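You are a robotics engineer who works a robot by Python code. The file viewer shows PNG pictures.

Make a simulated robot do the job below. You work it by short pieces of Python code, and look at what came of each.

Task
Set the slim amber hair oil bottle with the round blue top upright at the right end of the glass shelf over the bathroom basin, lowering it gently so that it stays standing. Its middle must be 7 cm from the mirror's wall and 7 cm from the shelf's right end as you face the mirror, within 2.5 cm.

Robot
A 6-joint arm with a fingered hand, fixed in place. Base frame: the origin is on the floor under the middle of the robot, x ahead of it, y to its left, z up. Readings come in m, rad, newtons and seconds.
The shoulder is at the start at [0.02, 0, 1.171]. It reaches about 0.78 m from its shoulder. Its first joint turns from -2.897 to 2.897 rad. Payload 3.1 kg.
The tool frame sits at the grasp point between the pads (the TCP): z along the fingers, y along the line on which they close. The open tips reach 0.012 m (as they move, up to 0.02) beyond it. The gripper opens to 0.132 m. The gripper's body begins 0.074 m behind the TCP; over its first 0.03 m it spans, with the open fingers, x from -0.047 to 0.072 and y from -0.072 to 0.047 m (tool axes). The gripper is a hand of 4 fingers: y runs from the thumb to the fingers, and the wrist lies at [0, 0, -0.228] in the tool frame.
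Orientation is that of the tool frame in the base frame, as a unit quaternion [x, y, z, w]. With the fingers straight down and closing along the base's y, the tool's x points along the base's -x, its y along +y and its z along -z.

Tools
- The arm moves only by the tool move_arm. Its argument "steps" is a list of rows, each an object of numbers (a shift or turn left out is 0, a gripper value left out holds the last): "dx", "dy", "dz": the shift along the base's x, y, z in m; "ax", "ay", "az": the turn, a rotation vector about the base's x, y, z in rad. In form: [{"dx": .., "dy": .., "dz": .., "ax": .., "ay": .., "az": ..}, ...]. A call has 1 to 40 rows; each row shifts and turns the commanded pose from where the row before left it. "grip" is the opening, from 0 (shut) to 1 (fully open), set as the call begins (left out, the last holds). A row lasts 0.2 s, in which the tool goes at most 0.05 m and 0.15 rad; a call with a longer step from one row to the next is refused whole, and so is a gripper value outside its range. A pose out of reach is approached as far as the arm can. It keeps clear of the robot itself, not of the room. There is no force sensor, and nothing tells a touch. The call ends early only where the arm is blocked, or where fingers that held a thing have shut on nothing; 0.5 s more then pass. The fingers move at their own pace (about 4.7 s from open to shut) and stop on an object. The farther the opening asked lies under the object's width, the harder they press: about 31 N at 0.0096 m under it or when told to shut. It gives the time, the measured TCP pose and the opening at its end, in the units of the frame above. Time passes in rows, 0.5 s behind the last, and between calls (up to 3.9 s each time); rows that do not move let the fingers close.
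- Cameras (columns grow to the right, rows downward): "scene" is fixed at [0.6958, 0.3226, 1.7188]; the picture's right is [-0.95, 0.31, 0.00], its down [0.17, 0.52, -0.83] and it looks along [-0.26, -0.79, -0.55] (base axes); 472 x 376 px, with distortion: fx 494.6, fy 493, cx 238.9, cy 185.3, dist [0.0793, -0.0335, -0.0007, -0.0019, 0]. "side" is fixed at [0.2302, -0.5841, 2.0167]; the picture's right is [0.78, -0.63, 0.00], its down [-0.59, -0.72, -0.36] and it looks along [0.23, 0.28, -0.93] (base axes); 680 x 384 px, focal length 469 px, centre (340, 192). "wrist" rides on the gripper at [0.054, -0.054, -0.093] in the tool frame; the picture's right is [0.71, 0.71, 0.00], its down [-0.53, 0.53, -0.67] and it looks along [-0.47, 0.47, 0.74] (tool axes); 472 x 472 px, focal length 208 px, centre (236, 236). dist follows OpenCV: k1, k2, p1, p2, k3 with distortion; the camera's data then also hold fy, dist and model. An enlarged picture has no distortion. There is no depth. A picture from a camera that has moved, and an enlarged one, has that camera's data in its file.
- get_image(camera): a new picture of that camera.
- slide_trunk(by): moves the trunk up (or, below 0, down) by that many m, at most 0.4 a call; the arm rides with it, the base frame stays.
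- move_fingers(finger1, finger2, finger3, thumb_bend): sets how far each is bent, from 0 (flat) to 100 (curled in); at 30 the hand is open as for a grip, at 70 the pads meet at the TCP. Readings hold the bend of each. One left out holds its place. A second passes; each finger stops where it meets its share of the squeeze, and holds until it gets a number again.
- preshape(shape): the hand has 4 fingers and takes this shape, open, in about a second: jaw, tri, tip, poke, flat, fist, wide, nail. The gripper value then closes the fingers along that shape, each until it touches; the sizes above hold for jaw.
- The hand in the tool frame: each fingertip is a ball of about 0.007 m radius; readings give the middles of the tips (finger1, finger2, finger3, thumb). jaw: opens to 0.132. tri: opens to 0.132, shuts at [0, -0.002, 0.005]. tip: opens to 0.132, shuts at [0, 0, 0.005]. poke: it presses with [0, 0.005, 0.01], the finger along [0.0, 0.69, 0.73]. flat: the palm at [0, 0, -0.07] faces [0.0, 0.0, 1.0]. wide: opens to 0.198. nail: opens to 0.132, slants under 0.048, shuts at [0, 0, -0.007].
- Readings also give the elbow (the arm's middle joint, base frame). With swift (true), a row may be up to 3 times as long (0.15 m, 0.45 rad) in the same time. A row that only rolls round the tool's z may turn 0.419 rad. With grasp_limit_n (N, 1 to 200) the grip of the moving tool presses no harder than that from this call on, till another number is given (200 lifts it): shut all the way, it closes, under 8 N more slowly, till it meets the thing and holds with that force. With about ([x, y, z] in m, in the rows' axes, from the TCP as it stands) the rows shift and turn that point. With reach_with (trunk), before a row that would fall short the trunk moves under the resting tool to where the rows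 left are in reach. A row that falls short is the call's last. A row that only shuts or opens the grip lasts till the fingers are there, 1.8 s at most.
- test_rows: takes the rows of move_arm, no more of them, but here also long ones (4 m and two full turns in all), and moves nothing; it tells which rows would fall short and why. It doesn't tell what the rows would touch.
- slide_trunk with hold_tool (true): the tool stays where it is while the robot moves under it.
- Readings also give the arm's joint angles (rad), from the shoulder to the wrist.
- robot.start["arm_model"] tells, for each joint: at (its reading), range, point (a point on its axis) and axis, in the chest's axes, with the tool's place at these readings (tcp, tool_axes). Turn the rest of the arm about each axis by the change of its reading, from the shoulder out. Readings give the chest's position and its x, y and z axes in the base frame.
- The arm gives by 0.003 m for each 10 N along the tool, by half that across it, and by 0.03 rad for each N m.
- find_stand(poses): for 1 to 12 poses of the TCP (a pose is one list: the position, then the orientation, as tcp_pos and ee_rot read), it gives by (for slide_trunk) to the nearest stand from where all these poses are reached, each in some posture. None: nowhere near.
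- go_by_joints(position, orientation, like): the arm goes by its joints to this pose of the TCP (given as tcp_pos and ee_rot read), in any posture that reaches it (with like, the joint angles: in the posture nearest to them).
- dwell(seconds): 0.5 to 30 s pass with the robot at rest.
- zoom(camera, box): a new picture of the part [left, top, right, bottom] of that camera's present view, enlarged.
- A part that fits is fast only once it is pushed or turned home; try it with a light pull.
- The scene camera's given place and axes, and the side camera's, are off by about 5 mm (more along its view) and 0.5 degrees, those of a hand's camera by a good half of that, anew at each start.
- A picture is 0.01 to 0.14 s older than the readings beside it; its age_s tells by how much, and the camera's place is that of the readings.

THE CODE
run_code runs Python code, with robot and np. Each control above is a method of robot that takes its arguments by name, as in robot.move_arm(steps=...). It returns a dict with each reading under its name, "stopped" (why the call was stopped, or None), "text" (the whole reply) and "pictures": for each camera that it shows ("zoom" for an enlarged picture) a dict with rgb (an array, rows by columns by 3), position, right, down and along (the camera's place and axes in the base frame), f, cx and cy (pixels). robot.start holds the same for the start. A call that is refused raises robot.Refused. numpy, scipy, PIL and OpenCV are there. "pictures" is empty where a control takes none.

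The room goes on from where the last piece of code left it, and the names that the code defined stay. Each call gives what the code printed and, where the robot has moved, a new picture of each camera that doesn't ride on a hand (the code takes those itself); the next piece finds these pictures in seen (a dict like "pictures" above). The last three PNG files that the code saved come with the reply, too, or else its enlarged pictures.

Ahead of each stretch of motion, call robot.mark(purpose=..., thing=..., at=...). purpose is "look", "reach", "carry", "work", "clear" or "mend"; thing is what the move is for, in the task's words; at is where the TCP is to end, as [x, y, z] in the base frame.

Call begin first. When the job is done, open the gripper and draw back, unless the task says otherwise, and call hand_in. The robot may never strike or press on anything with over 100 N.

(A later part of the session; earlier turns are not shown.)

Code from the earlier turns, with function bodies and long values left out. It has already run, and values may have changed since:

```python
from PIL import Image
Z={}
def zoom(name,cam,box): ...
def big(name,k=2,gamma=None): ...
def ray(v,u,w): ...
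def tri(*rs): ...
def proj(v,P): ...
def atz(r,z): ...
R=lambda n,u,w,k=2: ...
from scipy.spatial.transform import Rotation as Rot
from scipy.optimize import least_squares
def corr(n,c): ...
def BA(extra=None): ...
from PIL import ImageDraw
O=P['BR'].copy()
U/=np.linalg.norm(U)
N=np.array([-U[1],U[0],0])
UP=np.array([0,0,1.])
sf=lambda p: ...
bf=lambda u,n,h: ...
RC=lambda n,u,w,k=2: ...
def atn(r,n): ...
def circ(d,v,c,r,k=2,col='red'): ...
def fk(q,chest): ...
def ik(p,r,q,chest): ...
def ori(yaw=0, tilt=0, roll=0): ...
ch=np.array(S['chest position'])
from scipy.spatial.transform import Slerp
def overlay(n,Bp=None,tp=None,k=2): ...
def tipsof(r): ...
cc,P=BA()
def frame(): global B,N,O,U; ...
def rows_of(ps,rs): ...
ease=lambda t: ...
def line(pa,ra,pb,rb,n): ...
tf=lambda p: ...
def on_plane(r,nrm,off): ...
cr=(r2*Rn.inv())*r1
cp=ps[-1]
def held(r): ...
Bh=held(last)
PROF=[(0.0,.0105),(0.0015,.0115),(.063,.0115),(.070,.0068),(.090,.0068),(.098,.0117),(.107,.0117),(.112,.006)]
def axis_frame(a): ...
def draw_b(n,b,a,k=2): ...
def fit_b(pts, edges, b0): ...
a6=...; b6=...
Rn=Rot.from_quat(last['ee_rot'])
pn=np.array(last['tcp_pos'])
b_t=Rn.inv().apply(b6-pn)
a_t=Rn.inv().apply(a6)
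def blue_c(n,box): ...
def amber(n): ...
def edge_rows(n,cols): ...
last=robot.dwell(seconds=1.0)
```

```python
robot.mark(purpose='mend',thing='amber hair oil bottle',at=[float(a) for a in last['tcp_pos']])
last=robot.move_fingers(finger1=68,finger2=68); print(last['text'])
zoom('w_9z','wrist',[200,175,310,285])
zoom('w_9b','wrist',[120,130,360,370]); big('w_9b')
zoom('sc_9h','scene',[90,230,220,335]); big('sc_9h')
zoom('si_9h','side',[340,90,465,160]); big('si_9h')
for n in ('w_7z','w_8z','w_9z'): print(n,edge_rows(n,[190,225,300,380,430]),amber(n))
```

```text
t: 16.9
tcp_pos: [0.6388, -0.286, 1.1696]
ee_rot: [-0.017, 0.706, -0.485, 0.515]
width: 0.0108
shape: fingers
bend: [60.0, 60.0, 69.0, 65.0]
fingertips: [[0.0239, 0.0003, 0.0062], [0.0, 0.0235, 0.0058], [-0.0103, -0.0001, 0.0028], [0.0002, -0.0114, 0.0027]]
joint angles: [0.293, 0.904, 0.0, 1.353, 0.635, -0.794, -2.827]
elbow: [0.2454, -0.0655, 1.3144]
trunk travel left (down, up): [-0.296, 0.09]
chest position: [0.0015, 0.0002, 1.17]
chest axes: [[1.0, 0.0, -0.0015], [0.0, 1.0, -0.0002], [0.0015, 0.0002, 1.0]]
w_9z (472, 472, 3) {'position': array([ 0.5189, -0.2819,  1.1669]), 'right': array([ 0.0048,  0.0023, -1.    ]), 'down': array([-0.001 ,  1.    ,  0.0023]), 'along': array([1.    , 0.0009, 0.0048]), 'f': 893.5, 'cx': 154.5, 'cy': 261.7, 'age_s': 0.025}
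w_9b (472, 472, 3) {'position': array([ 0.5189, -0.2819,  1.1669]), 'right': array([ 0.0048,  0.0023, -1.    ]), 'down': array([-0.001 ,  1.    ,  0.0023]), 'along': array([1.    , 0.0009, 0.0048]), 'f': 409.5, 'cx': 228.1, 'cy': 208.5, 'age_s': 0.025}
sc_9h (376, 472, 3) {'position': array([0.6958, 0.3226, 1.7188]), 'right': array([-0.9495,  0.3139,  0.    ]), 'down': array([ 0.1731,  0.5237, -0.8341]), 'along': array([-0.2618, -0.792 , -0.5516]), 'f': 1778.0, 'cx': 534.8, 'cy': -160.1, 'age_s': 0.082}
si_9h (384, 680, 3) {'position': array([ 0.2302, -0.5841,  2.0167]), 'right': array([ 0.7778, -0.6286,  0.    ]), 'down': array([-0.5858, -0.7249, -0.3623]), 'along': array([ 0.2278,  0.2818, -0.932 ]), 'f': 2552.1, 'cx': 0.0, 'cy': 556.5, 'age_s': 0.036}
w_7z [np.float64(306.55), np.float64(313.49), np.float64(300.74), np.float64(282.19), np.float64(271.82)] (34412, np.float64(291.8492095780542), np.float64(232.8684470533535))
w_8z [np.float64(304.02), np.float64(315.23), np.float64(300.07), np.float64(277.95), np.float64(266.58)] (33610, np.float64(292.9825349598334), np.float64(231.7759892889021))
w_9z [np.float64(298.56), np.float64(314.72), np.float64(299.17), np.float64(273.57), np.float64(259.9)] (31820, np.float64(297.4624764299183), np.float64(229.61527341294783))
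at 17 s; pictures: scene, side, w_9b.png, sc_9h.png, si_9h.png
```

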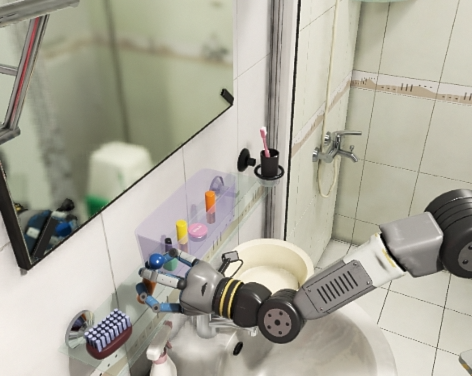

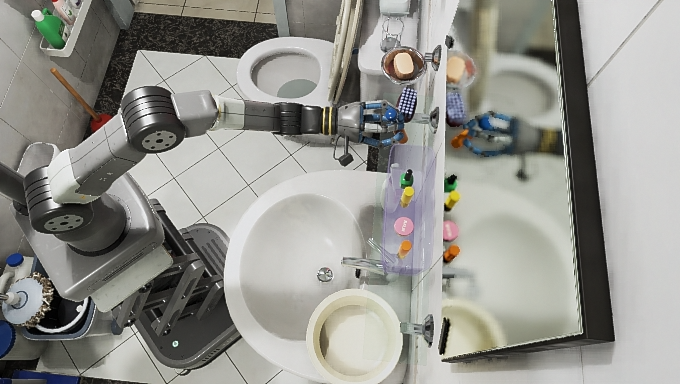

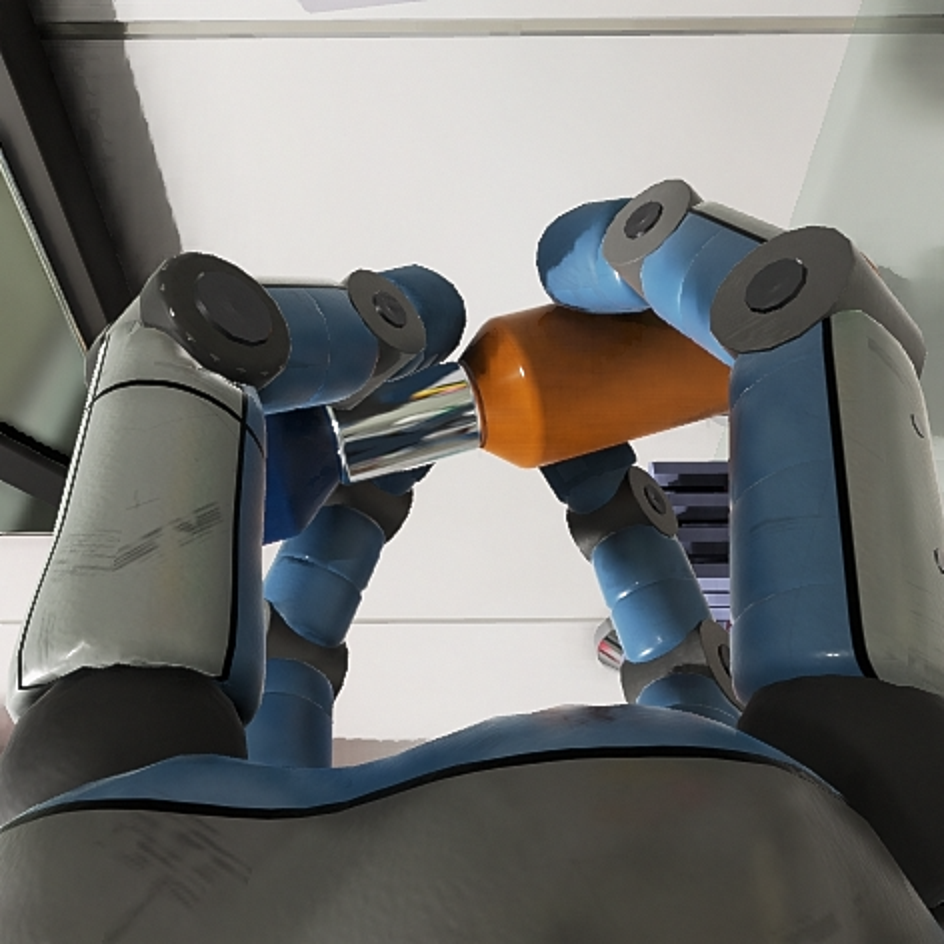

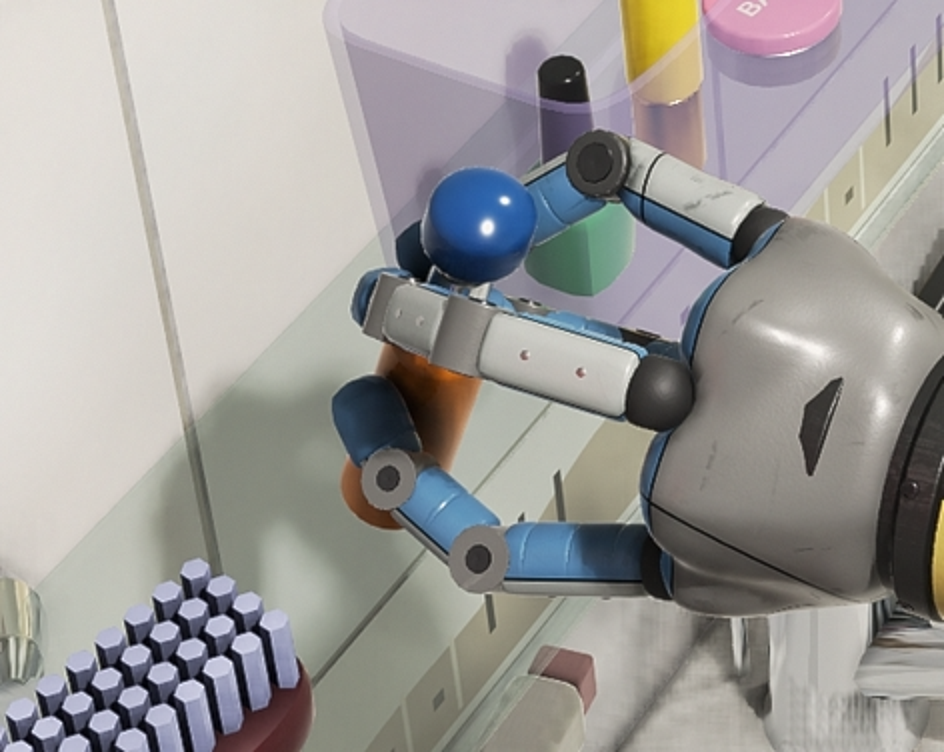

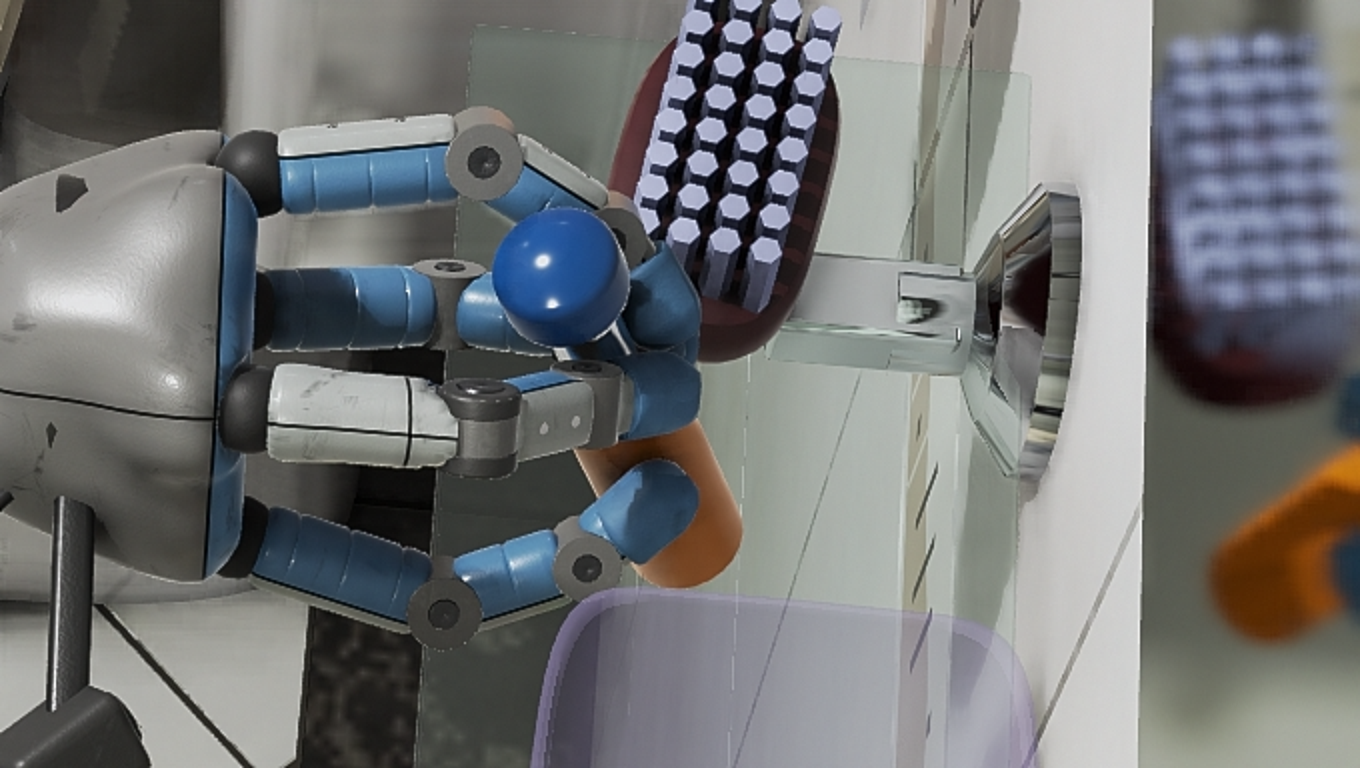

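```python
last=robot.dwell(seconds=1.0); print(last['text'])
zoom('w_10z','wrist',[200,175,310,285])
zoom('w_10b','wrist',[120,130,360,370]); big('w_10b')
zoom('sc_10h','scene',[90,230,220,335]); big('sc_10h')
zoom('si_10h','side',[340,90,465,160]); big('si_10h')
for n in ('w_8z','w_9z','w_10z'): print(n,edge_rows(n,[190,225,300,380,430]),amber(n))
```

```text
t: 17.9
tcp_pos: [0.6388, -0.286, 1.1696]
ee_rot: [-0.017, 0.706, -0.485, 0.515]
width: 0.0108
shape: fingers
bend: [60.0, 60.0, 69.0, 65.0]
fingertips: [[0.0239, 0.0003, 0.0062], [0.0, 0.0235, 0.0058], [-0.0103, -0.0001, 0.0028], [0.0002, -0.0114, 0.0027]]
joint angles: [0.293, 0.904, 0.0, 1.353, 0.635, -0.794, -2.827]
elbow: [0.2454, -0.0655, 1.3144]
trunk travel left (down, up): [-0.296, 0.09]
chest position: [0.0015, 0.0002, 1.17]
chest axes: [[1.0, 0.0, -0.0015], [0.0, 1.0, -0.0002], [0.0015, 0.0002, 1.0]]
w_10z (472, 472, 3) {'position': array([ 0.5189, -0.2819,  1.1669]), 'right': array([ 0.0048,  0.0023, -1.    ]), 'down': array([-0.001 ,  1.    ,  0.0023]), 'along': array([1.    , 0.001 , 0.0048]), 'f': 893.5, 'cx': 154.5, 'cy': 261.7, 'age_s': 0.026}
w_10b (472, 472, 3) {'position': array([ 0.5189, -0.2819,  1.1669]), 'right': array([ 0.0048,  0.0023, -1.    ]), 'down': array([-0.001 ,  1.    ,  0.0023]), 'along': array([1.    , 0.001 , 0.0048]), 'f': 409.5, 'cx': 228.1, 'cy': 208.5, 'age_s': 0.026}
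sc_10h (376, 472, 3) {'position': array([0.6958, 0.3226, 1.7188]), 'right': array([-0.9495,  0.3139,  0.    ]), 'down': array([ 0.1731,  0.5237, -0.8341]), 'along': array([-0.2618, -0.792 , -0.5516]), 'f': 1778.0, 'cx': 534.8, 'cy': -160.1, 'age_s': 0.083}
si_10h (384, 680, 3) {'position': array([ 0.2302, -0.5841,  2.0167]), 'right': array([ 0.7778, -0.6286,  0.    ]), 'down': array([-0.5858, -0.7249, -0.3623]), 'along': array([ 0.2278,  0.2818, -0.932 ]), 'f': 2552.1, 'cx': 0.0, 'cy': 556.5, 'age_s': 0.037}
w_8z [np.float64(304.02), np.float64(315.23), np.float64(300.07), np.float64(277.95), np.float64(266.58)] (33610, np.float64(292.9825349598334), np.float64(231.7759892889021))
w_9z [np.float64(298.56), np.float64(314.72), np.float64(299.17), np.float64(273.57), np.float64(259.9)] (31820, np.float64(297.4624764299183), np.float64(229.61527341294783))
w_10z [np.float64(298.57), np.float64(314.71), np.float64(299.24), np.float64(273.62), np.float64(259.95)] (31794, np.float64(297.60794489526324), np.float64(229.68380826571052))
at 18 s; pictures: scene, side, w_10b.png, sc_10h.png, si_10h.png
```

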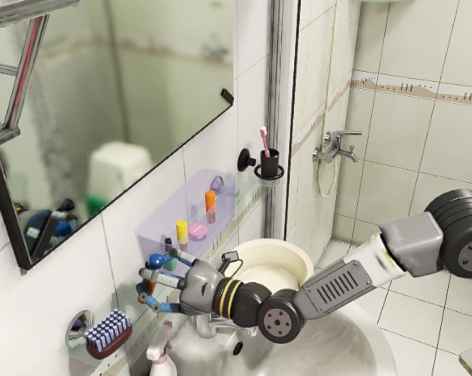

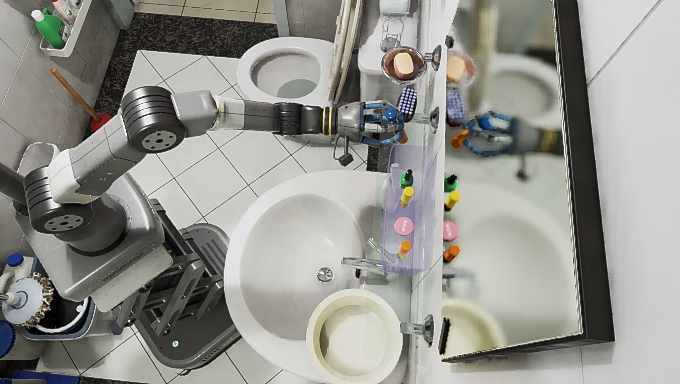

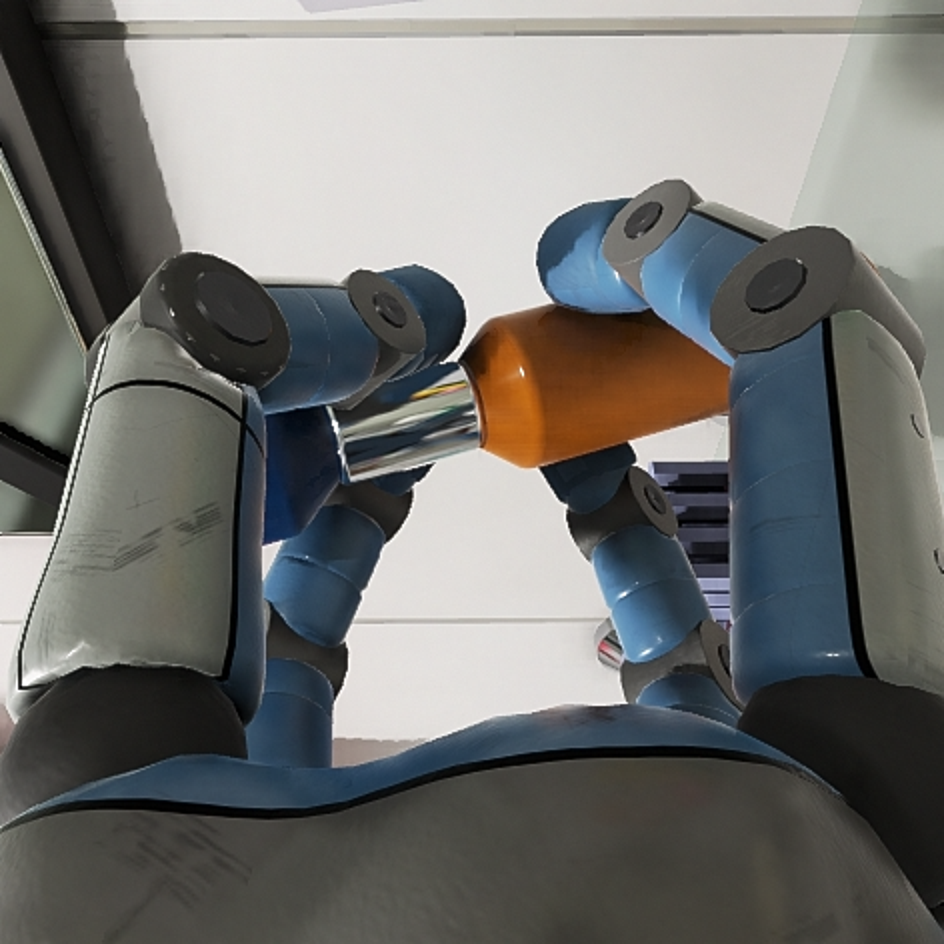

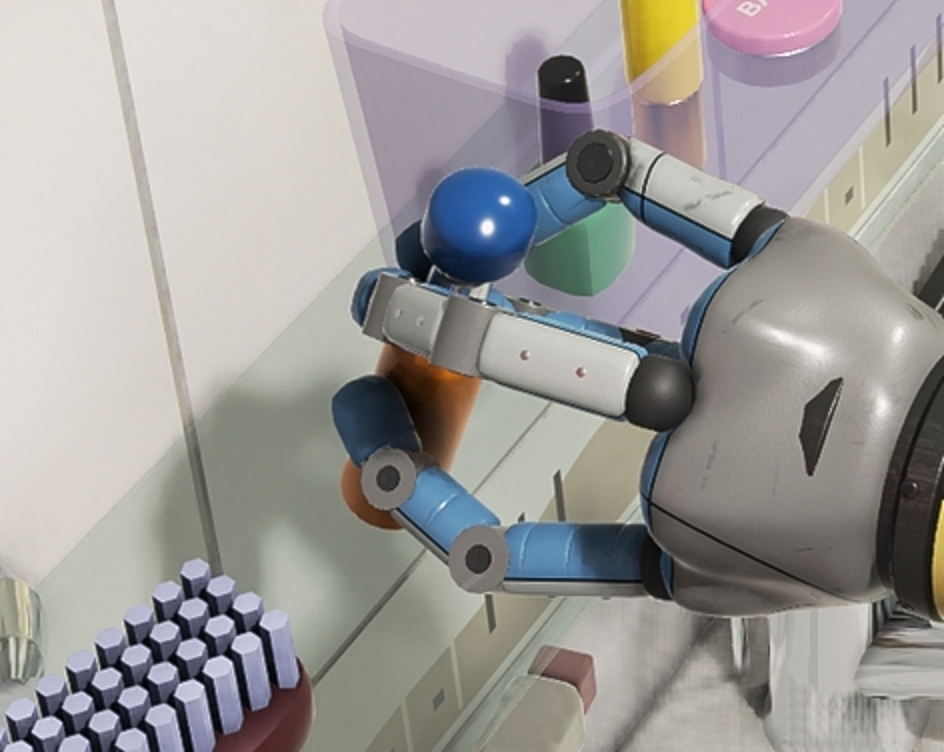

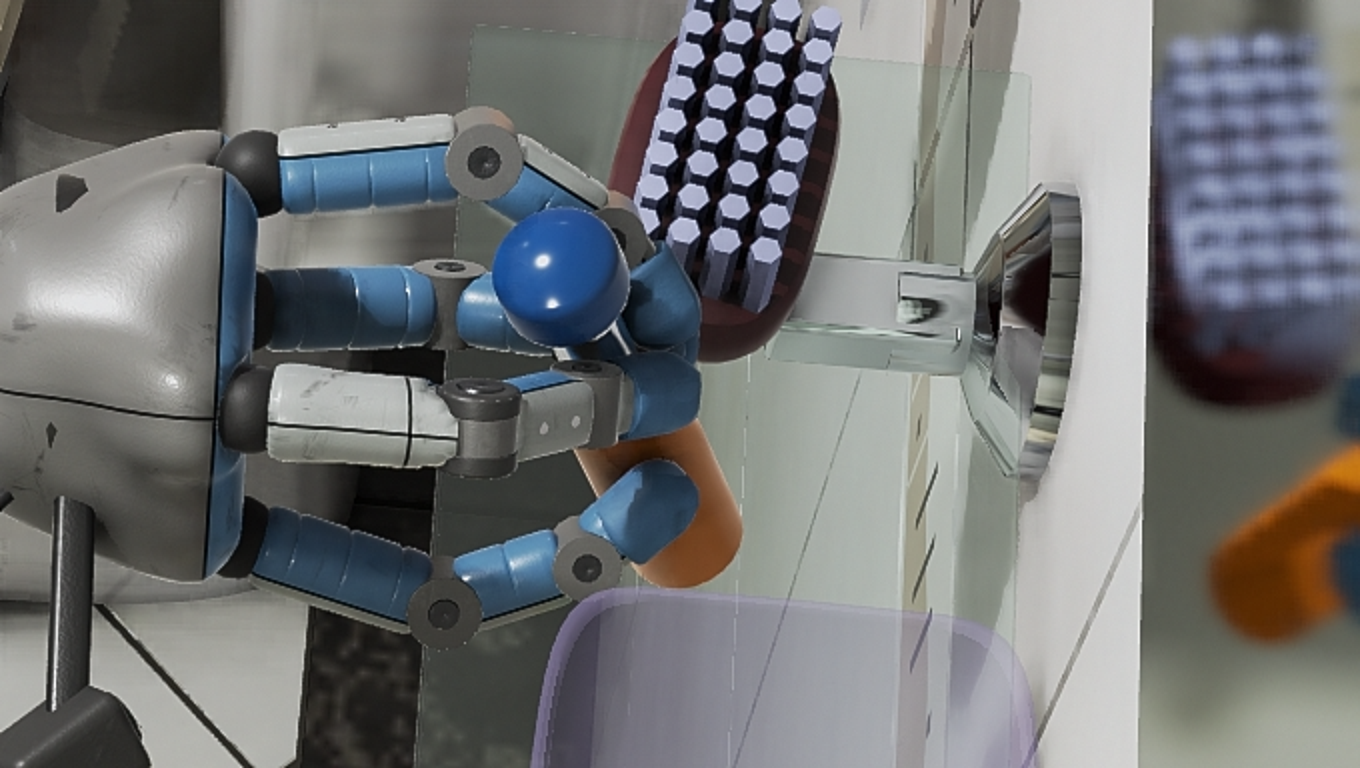

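```python
b10,a10=fit_b([('sc_10h',480,225,.1026,.0007),('si_10h',560,277,.1026,.0007),('w_10b',472,404,.070,.0007),('w_10b',339,445,.090,.001)],
   [('w_10b',510,315,.0115),('w_10b',535,467,.0115),('w_10b',720,414,.0115),('si_10h',700,426,.0115),('si_10h',738,508,.0115),('si_10h',580,456,.0115),('sc_10h',478,386,.0115),('sc_10h',451,468,.0115),('sc_10h',386,350,.0115)],np.r_[b6,0,.35])
Rn=Rot.from_quat(last['ee_rot']); pn=np.array(last['tcp_pos'])
b_t=Rn.inv().apply(b10-pn); a_t=Rn.inv().apply(a10); print(b_t,a_t)
for t in last['fingertips']:
    d=np.array(t)-b_t; h=d@a_t; rr=Rn.apply(d-h*a_t); print('h',round(h,4),'radial u,n',round(rr@U,4),round(rr@N,4),'dist',round(np.linalg.norm(rr),4))
def upright(Rr):
    a=Rr.apply(a_t); ax=np.cross(a,UP); return Rot.from_rotvec(ax/np.linalg.norm(ax)*np.arccos(a@UP))*Rr
for yaw in (0,-4,-8,-12):
    RP=upright(Rot.from_rotvec(UP*np.radians(yaw-3))*Rn); q=np.array([1.12,.93,0,1.39,-.48,-.6,-2.0])
    for n_,h_ in ((.15,.02),(.061,.015),(.061,0)):
        pp=bf(.07,n_,h_)-RP.apply(b_t); q,e=ik(pp,RP,q,ch); print(yaw,n_,h_,np.round(q,2),round(e,4),sf(pp))
```

```text
base [0.4568 0.0684 0.0176] lean u,n deg [ 0.2016 20.7814] res [-1.2  0.2 -0.1  1.1 -0.4  0.4  0.   1.1 -0.5 -0.1  0.6  0.4 -0.1 -0.4
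  0.1  0.5  0.7 -0.4 -0.4  1.  -1.1]
[0.0488 0.0452 0.0185] [-0.6811 -0.6417 -0.3525]
h 0.0502 radial u,n -0.0153 -0.0062 dist 0.0166
h 0.0517 radial u,n 0.018 -0.0045 dist 0.0186
h 0.0749 radial u,n 0.0082 -0.0102 dist 0.0137
h 0.0751 radial u,n -0.0072 -0.011 dist 0.0138
0 0.15 0.02 [ 1.18  0.52  0.    1.71 -0.98 -0.45 -1.55] 0.0 [0.0706 0.1439 0.0888]
0 0.061 0.015 [ 1.11  0.82  0.    1.18 -1.4  -0.31 -1.06] 0.0 [0.0706 0.0549 0.0838]
0 0.061 0 [ 1.11  0.84  0.    1.2  -1.28 -0.32 -1.18] 0.0 [0.0706 0.0549 0.0688]
-4 0.15 0.02 [ 1.14  0.5   0.    1.73 -0.78 -0.4  -1.7 ] 0.0 [0.0702 0.1439 0.0888]
-4 0.061 0.015 [ 1.08  0.81  0.    1.21 -1.22 -0.23 -1.2 ] 0.0 [0.0702 0.0549 0.0838]
-4 0.061 0 [ 1.08  0.83  0.    1.23 -1.07 -0.24 -1.35] 0.0 [0.0702 0.0549 0.0688]
-8 0.15 0.02 [ 1.11  0.49  0.    1.75 -0.53 -0.35 -1.89] 0.0 [0.0697 0.1439 0.0888]
-8 0.061 0.015 [ 1.05  0.8   0.    1.23 -0.91 -0.15 -1.47] 0.0 [0.0697 0.0549 0.0838]
-8 0.061 0 [ 1.05  0.82  0.    1.25 -0.74 -0.18 -1.64] 0.0 [0.0697 0.0549 0.0688]
-12 0.15 0.02 [ 1.07  0.49  0.    1.76 -0.24 -0.32 -2.13] 0.0 [0.0693 0.1439 0.0888]
-12 0.061 0.015 [ 1.02  0.79  0.    1.24 -0.27 -0.11 -2.07] 0.0 [0.0693 0.0549 0.0838]
-12 0.061 0 [ 1.02  0.81  0.    1.26 -0.19 -0.14 -2.15] 0.0 [0.0693 0.0549 0.0688]
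at 18 s; pictures: none, as the robot has not moved
```

```python
from scipy.interpolate import BSpline
RP=upright(Rot.from_rotvec(UP*np.radians(-3))*Rn)
s0=sf(b10)
ctrl=np.array([s0,[.4545,.11,.021],[.451,.155,.026],[.37,.158,.028],[.26,.155,.028],[.15,.158,.028],[.07,.155,.026],[.07,.10,.019],[.07,.061,.011]])
kn=np.r_[[0]*3,np.linspace(0,1,len(ctrl)-2),[1]*3]; sp=BSpline(kn,ctrl,3)
n=34; tt=np.linspace(0,1,n+1)
vel=np.minimum(1,np.minimum((tt[1:]+tt[:-1])/2/.13,(1-(tt[1:]+tt[:-1])/2)/.2)); ss=np.r_[0,np.cumsum(vel)]/vel.sum(); ss=np.clip(ss,0,1)
sl=Slerp([0,1],Rot.concatenate([Rn,RP]))
rs=[sl(ease(np.clip((s-.15)/.7,0,1))) for s in ss]
ps=[bf(*sp(s))-r.apply(b_t) for s,r in zip(ss,rs)]
balls=[(b_t+a_t*h,.012) for h in (0.005,.03,.06,.10)]+[(np.array([.056,-.056,-.098]),.024)]
for dv in ([1,0,0],[0,1,0],[-1,0,0],[0,-1,0]):
    dv=np.array(dv); balls+=[(dv*.024+[0,0,.005],.009),(dv*.04+[0,0,-.01],.011),(dv*.051+[0,0,-.037],.012),(dv*.035+[0,0,-.08],.014)]
def tray_d(s):
    d=np.maximum(np.maximum(np.array([.142,.01,0])-s,s-np.array([.403,.106,.10])),0); return np.linalg.norm(d)
q=np.array(last['joint angles'])
for i,(p,r) in enumerate(zip(ps,rs)):
    q,e=ik(p,r,q,ch); c=min(tray_d(sf(p+r.apply(b)))-rad for b,rad in balls)
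    if i%2==0: print(i,sf(p),np.round(q,2),'tray',round(c,3))
rows=rows_of(ps,rs); print(max(np.linalg.norm([r['dx'],r['dy'],r['dz']]) for r in rows))
print(robot.test_rows(steps=rows)['text'])
```

```text
0 [0.4579 0.0871 0.0841] [ 0.29  0.91  0.    1.34  0.64 -0.79 -2.84] tray 0.012
2 [0.4573 0.0985 0.0851] [ 0.28  0.87  0.    1.41  0.64 -0.83 -2.82] tray 0.015
4 [0.4548 0.1269 0.0876] [ 0.25  0.79  0.    1.57  0.63 -0.9  -2.78] tray 0.026
6 [0.4466 0.1548 0.0905] [ 0.23  0.7   0.    1.73  0.62 -0.96 -2.74] tray 0.041
8 [0.4279 0.169  0.0926] [ 0.26  0.64  0.    1.85  0.58 -0.99 -2.69] tray 0.04
10 [0.3977 0.1729 0.0942] [ 0.32  0.57  0.    1.93  0.51 -0.97 -2.64] tray 0.04
12 [0.3594 0.1711 0.0954] [ 0.42  0.51  0.    1.99  0.42 -0.91 -2.59] tray 0.04
14 [0.3162 0.1673 0.0962] [ 0.53  0.46  0.    2.02  0.29 -0.82 -2.52] tray 0.04
16 [0.2703 0.1632 0.0967] [ 0.67  0.42  0.    2.03  0.13 -0.72 -2.42] tray 0.039
18 [0.2239 0.1597 0.097 ] [ 0.8   0.4   0.    2.   -0.06 -0.61 -2.29] tray 0.037
20 [0.1793 0.1568 0.0969] [ 0.92  0.4   0.    1.95 -0.29 -0.52 -2.12] tray 0.034
22 [0.1389 0.1538 0.0965] [ 1.02  0.42  0.    1.88 -0.55 -0.46 -1.91] tray 0.03
24 [0.1055 0.148  0.0954] [ 1.1   0.46  0.    1.79 -0.79 -0.43 -1.7 ] tray 0.03
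26 [0.0828 0.1344 0.0932] [ 1.14  0.52  0.    1.68 -0.96 -0.42 -1.55] tray 0.037
28 [0.0729 0.1092 0.0896] [ 1.14  0.62  0.    1.53 -1.07 -0.39 -1.43] tray 0.035
30 [0.0708 0.0818 0.085 ] [ 1.13  0.72  0.    1.37 -1.19 -0.35 -1.29] tray 0.029
32 [0.0706 0.062  0.0813] [ 1.11  0.8   0.    1.24 -1.31 -0.32 -1.15] tray 0.023
34 [0.0706 0.0549 0.0798] [ 1.11  0.83  0.    1.19 -1.36 -0.31 -1.09] tray 0.023
0.02333285495768991
every row is in reach
fingertips at the last pose, as now bent (base frame): [[0.377, -0.595, 1.146], [0.4, -0.572, 1.147], [0.398, -0.583, 1.17], [0.387, -0.594, 1.169]]
at 18 s; pictures: scene, side
```

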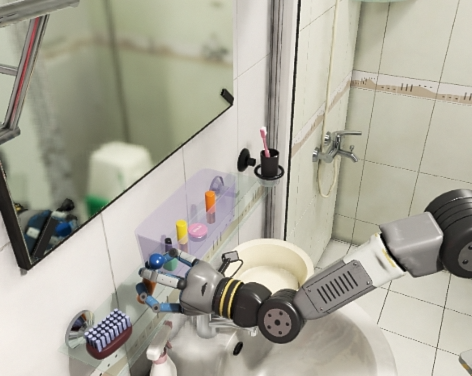

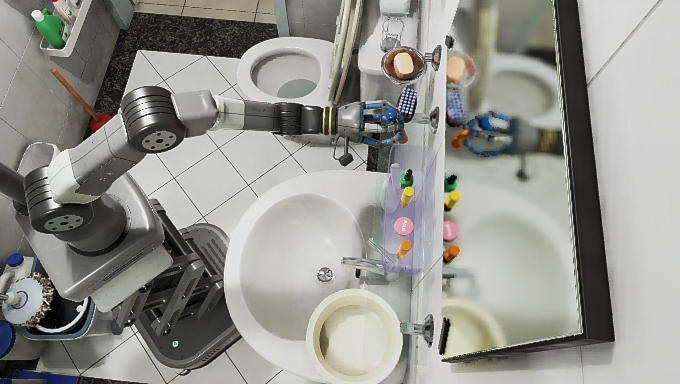

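```python
robot.mark(purpose='carry',thing='amber hair oil bottle',at=[float(a) for a in bf(.07,.061,0)-RP.apply(b_t)])
last=robot.move_arm(steps=rows); print(last['text']); print(ps[-1],RP.as_quat())
cp=cp+ps[-1]-ps[0]; cr=rs[-1]*rs[0].inv()*cr
Rn=Rot.from_quat(last['ee_rot']); pn=np.array(last['tcp_pos'])
b=pn+Rn.apply(b_t); a=Rn.apply(a_t); print(sf(b),a@U,a@N)
zoom('w_11z','wrist',[200,175,310,285])
zoom('w_11b','wrist',[120,130,360,370]); draw_b('w_11b',b,a)
c=proj(corr('sc_0',cc),b+a*.05); zoom('sc_11h','scene',[int(c[0]-48),int(c[1]-40),int(c[0]+52),int(c[1]+40)]); draw_b('sc_11h',b,a)
c=proj(corr('si_0',cc),b+a*.05); zoom('si_11h','side',[int(c[0]-75),int(c[1]-40),int(c[0]+75),int(c[1]+45)]); draw_b('si_11h',b,a)
for n in ('w_10z','w_11z'): print(n,edge_rows(n,[190,225,300,380,430]),amber(n))
```

```text
t: 25.4
tcp_pos: [0.3881, -0.5844, 1.1629]
ee_rot: [0.006, 0.822, -0.396, 0.408]
width: 0.0108
shape: fingers
bend: [60.0, 60.0, 69.0, 65.0]
fingertips: [[0.0239, 0.0003, 0.0062], [0.0, 0.0235, 0.0058], [-0.0103, -0.0001, 0.0028], [0.0002, -0.0114, 0.0027]]
joint angles: [1.11, 0.838, 0.0, 1.173, -1.377, -0.316, -1.086]
elbow: [0.1203, -0.2038, 1.3298]
joints allow a turn about the tool's z of: [4.014, -1.92]
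trunk travel left (down, up): [-0.296, 0.09]
chest position: [0.0009, 0.0001, 1.1693]
chest axes: [[1.0, 0.0, -0.0008], [0.0, 1.0, 0.0006], [0.0008, -0.0006, 1.0]]
[ 0.3879 -0.5828  1.1653] [ 0.0098  0.8223 -0.3951  0.4095]
[0.0685 0.0597 0.0086] 0.007037371990902688 -0.00025142356186768993
w_11z (472, 472, 3) {'position': array([ 0.274 , -0.5787,  1.1936]), 'right': array([-0.2339,  0.2636, -0.9358]), 'down': array([0.0806, 0.9644, 0.2516]), 'along': array([ 0.9689, -0.0167, -0.2469]), 'f': 893.5, 'cx': 154.5, 'cy': 261.7, 'age_s': 0.035}
w_11b (472, 472, 3) {'position': array([ 0.274 , -0.5787,  1.1936]), 'right': array([-0.2339,  0.2636, -0.9358]), 'down': array([0.0806, 0.9644, 0.2516]), 'along': array([ 0.9689, -0.0167, -0.2469]), 'f': 409.5, 'cx': 228.1, 'cy': 208.5, 'age_s': 0.035}
sc_11h (376, 472, 3) {'position': array([0.6958, 0.3226, 1.7188]), 'right': array([-0.9495,  0.3139,  0.    ]), 'down': array([ 0.1731,  0.5237, -0.8341]), 'along': array([-0.2618, -0.792 , -0.5516]), 'f': 2319.4, 'cx': 221.3, 'cy': 264.7, 'age_s': 0.058}
si_11h (384, 680, 3) {'position': array([ 0.2302, -0.5841,  2.0167]), 'right': array([ 0.7778, -0.6286,  0.    ]), 'down': array([-0.5858, -0.7249, -0.3623]), 'along': array([ 0.2278,  0.2818, -0.932 ]), 'f': 2119.4, 'cx': 68.9, 'cy': -397.6, 'age_s': 0.078}
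w_10z [np.float64(298.57), np.float64(314.71), np.float64(299.24), np.float64(273.62), np.float64(259.95)] (31794, np.float64(297.60794489526324), np.float64(229.68380826571052))
w_11z [np.float64(275.87), np.float64(312.61), np.float64(298.74), np.float64(274.0), np.float64(259.04)] (32527, np.float64(304.3473729517017), np.float64(223.33931810495895))
at 25 s; pictures: scene, side, w_11b.png, sc_11h.png, si_11h.png
```

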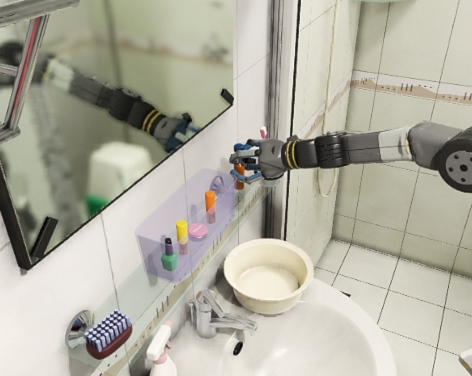

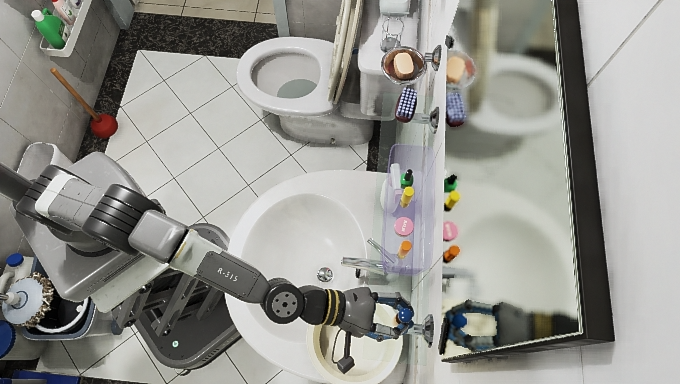

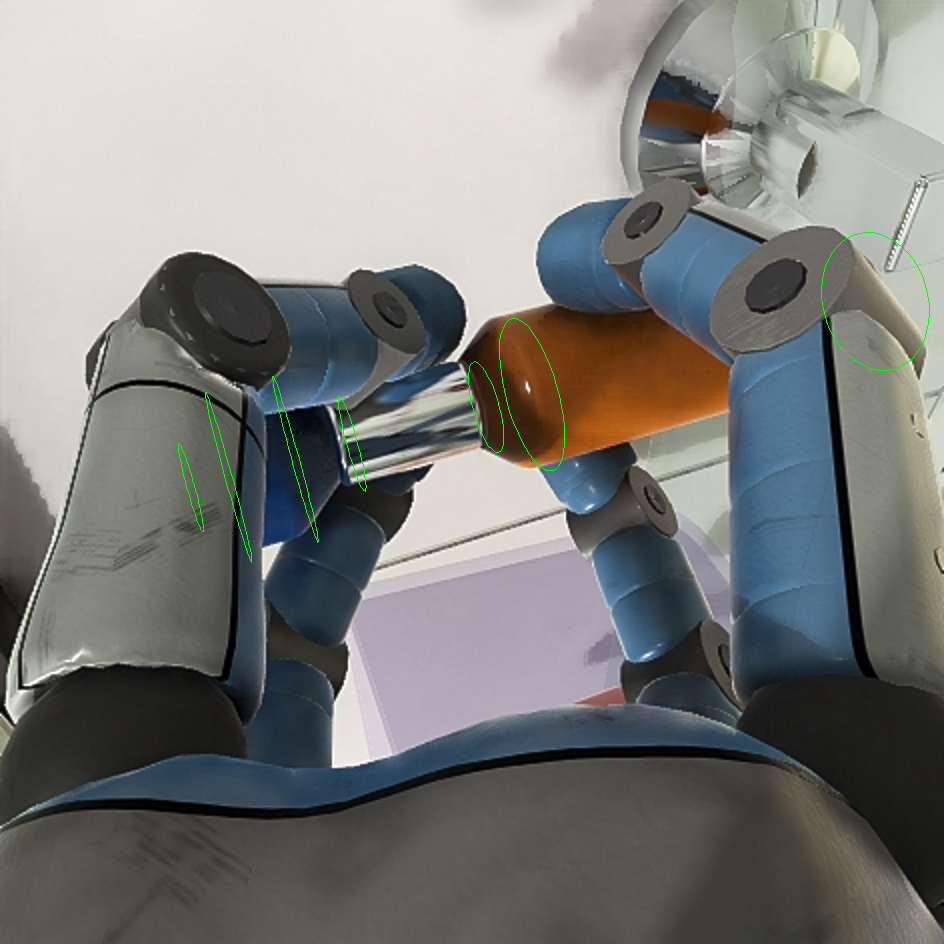

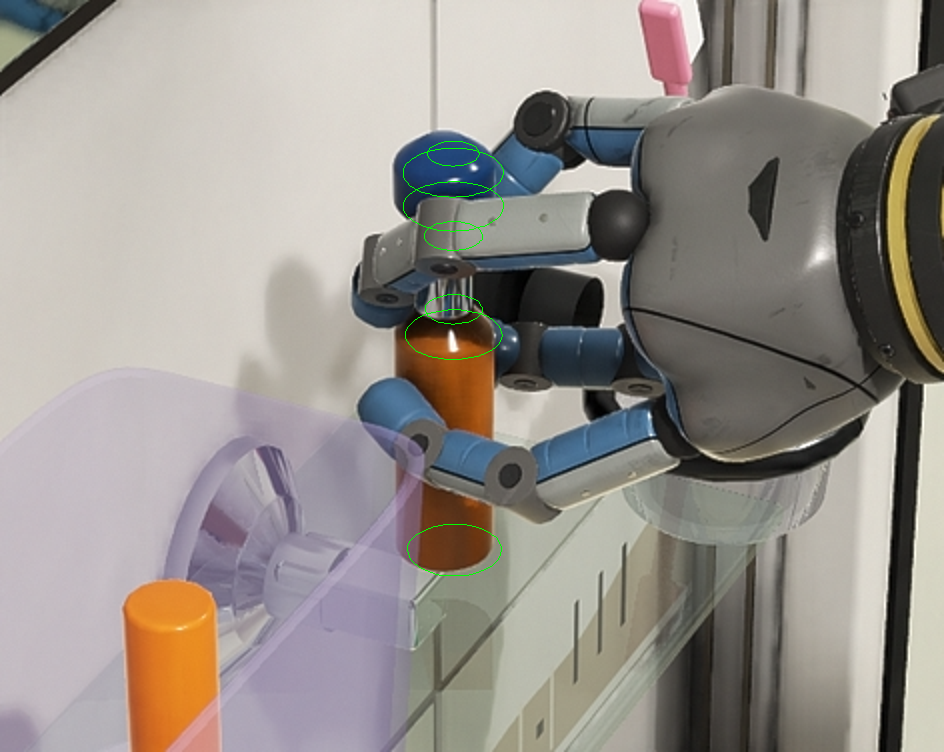

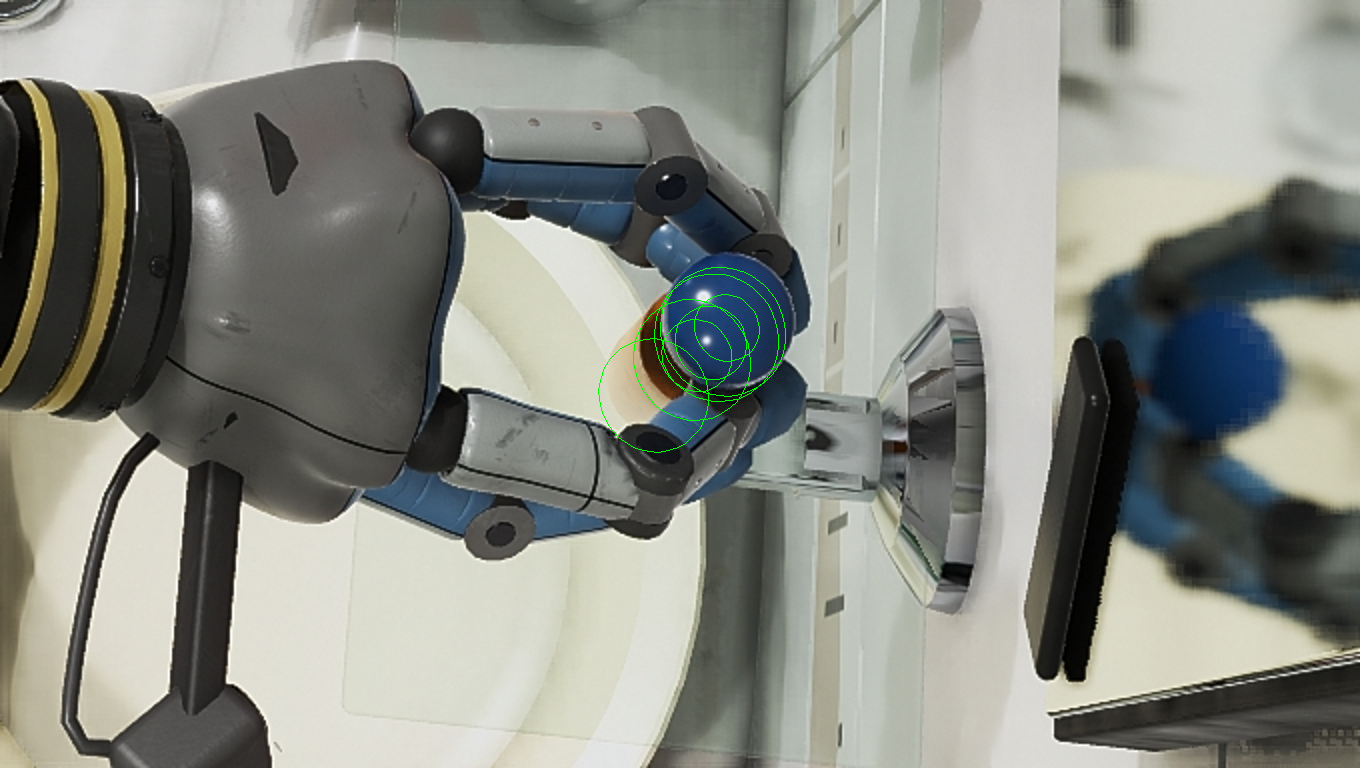

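```python
zoom('sc_12','scene',[200,138,280,214]); 
im=Image.fromarray(Z['sc_12']['rgb']); im.resize((im.width*3,im.height*3),Image.BICUBIC).save('sc_12.png')
zoom('si_12','side',[350,288,464,352]); big('si_12')
zoom('w_12','wrist',[290,130,430,270]); big('w_12')
v=corr('sc_12',cc)
for hh in (0,):
    pts=np.array([3*proj(v,b+.011*np.array([np.cos(t),np.sin(t),0])) for t in np.linspace(0,6.28,60)]); print(pts.min(0),pts.max(0), 3*(proj(v,b-UP*.001)-proj(v,b)))
```

```text
sc_12 (376, 472, 3) {'position': array([0.6958, 0.3226, 1.7188]), 'right': array([-0.9495,  0.3139,  0.    ]), 'down': array([ 0.1731,  0.5237, -0.8341]), 'along': array([-0.2618, -0.792 , -0.5516]), 'f': 2442.1, 'cx': 230.3, 'cy': 234.1, 'age_s': 0.058}
si_12 (384, 680, 3) {'position': array([ 0.2302, -0.5841,  2.0167]), 'right': array([ 0.7778, -0.6286,  0.    ]), 'down': array([-0.5858, -0.7249, -0.3623]), 'along': array([ 0.2278,  0.2818, -0.932 ]), 'f': 2798.4, 'cx': -59.6, 'cy': -571.5, 'age_s': 0.078}
w_12 (472, 472, 3) {'position': array([ 0.274 , -0.5787,  1.1936]), 'right': array([-0.2339,  0.2636, -0.9358]), 'down': array([0.0806, 0.9644, 0.2516]), 'along': array([ 0.9689, -0.0167, -0.2469]), 'f': 702.0, 'cx': -182.1, 'cy': 357.4, 'age_s': 0.035}
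[638.8834 703.8995] [780.4116 781.6945] [-0.0046  5.3724]
at 25 s; pictures: sc_12.png, si_12.png, w_12.png
```

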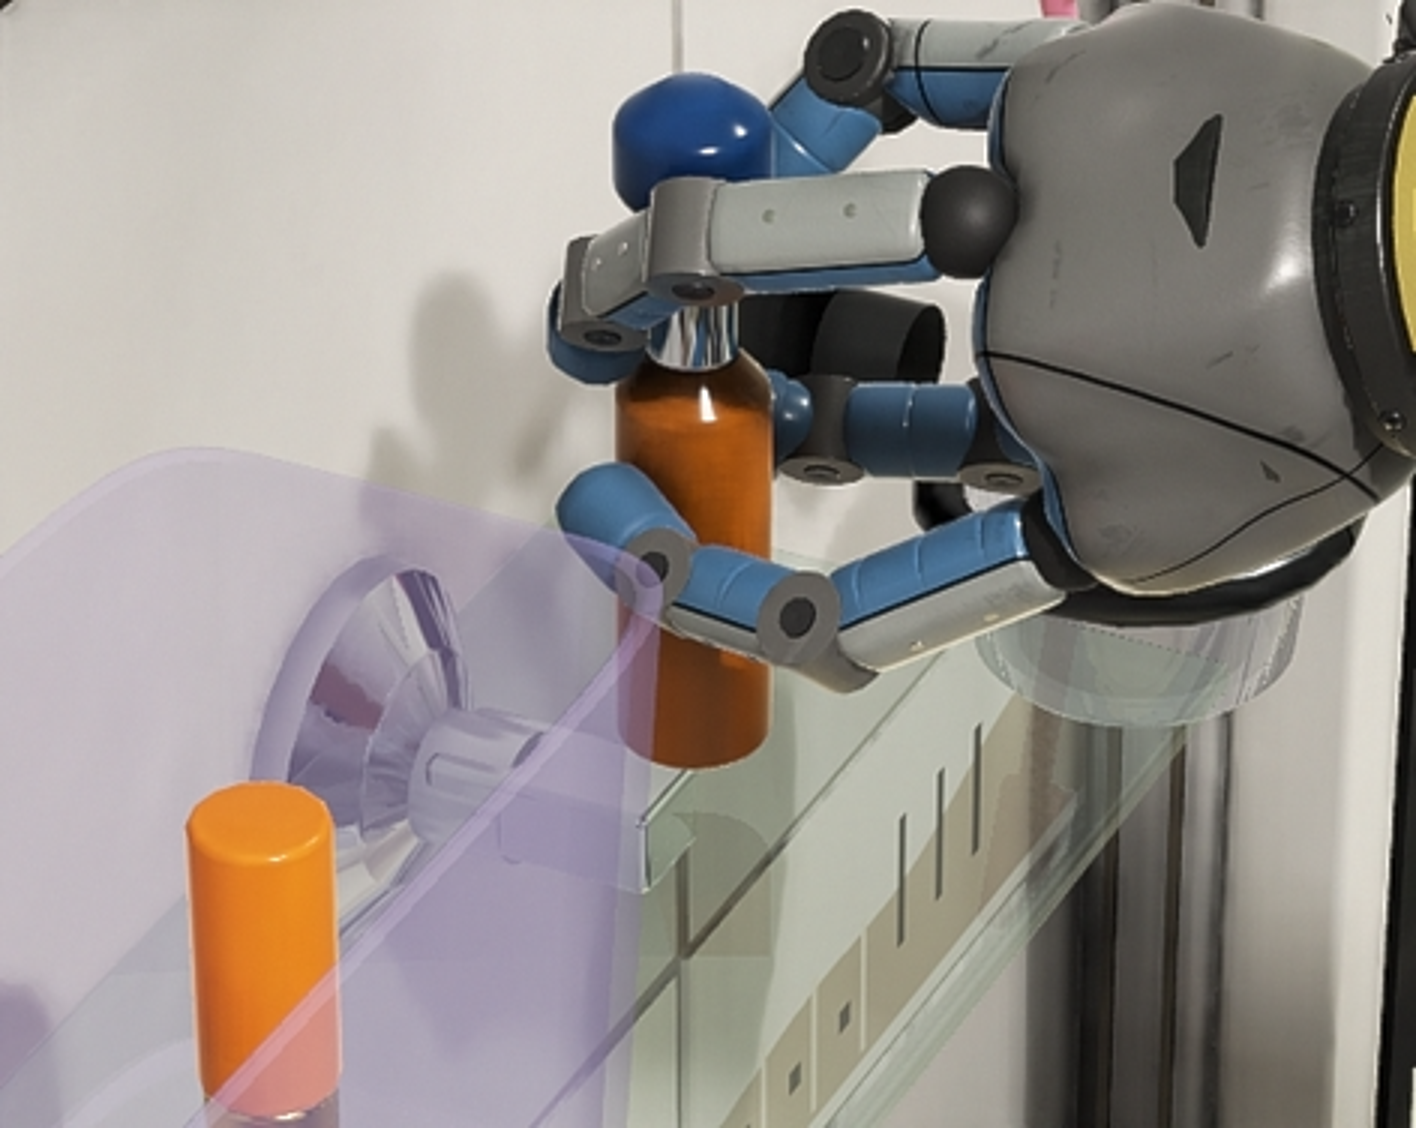

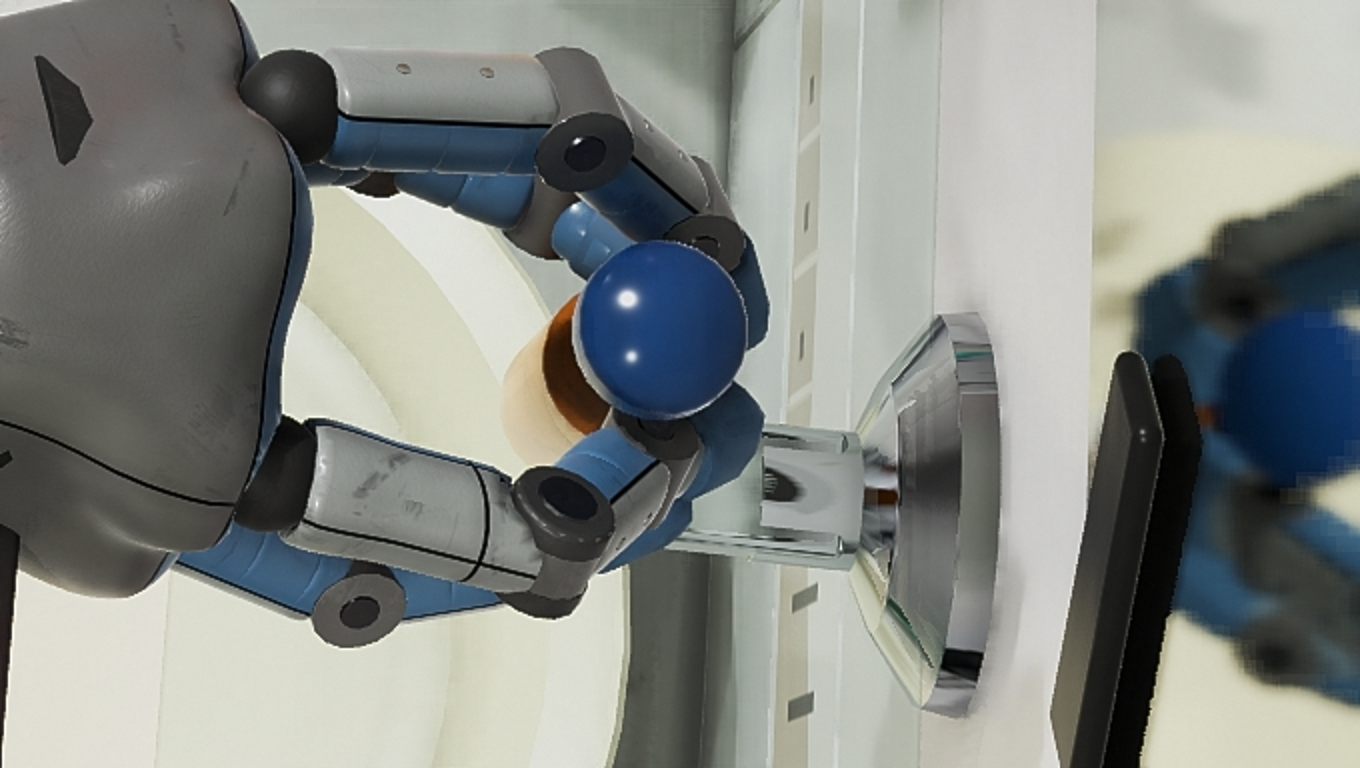

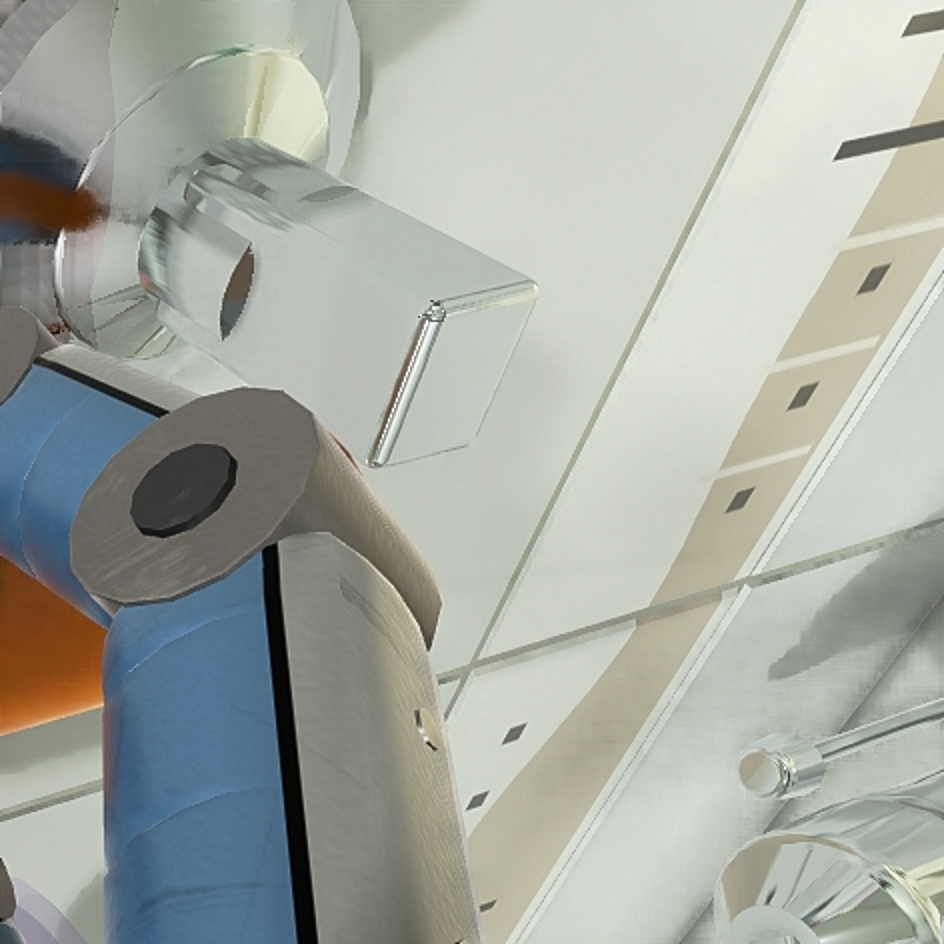

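```python
k=2/3
b12,a12=fit_b([('sc_12',694*k,730*k,0.0,.0005),('sc_12',693*k,146*k,.1026,.0007),('si_12',660,330,.1026,.0005),('sc_12',693*k,346*k,.070,.0007)],
  [('si_12',502,402,.0115),('si_12',520,352,.0115),('si_12',525,459,.0115),('sc_12',616*k,420*k,.0115),('sc_12',773*k,440*k,.0115),('sc_12',770*k,720*k,.0115),('sc_12',618*k,720*k,.0115)][1:2],np.r_[b,0,0])
print(sf(tri(RC('sc_12',694,730,3),RC('si_12',576,404))[0]),sf(tri(RC('sc_12',693,146,3),RC('si_12',660,330))[0]))
print('start blue',sf(tri(RC('sc_b2',433,138),RC('si_b',746,415))[0]))
print('bracket by wrist',2*proj(corr('w_12',cc),P['bt1']),2*proj(corr('w_12',cc),P['bt2']))
print('wall',sf(atz(RC('si_r2',1040,110),O[2]-.006)),sf(atz(RC('si_r2',1022,515),O[2]-.006)))
```

```text
base [0.0718 0.0586 0.0122] lean u,n deg [-0.0691  0.0171] res [-0.5  0.2  0.  -0.6  0.1  0.2  0.   0.3  0.   1.1 -0.5  0.2  0.2]
[0.0722 0.0583 0.0128] [0.0716 0.0586 0.1152]
start blue [0.4587 0.0616 0.103 ]
bracket by wrist [465.2553 310.1834] [390.3077 485.9329]
wall [ 0.0956 -0.009  -0.006 ] [ 0.0325 -0.008  -0.006 ]
at 25 s; pictures: none, as the robot has not moved
```

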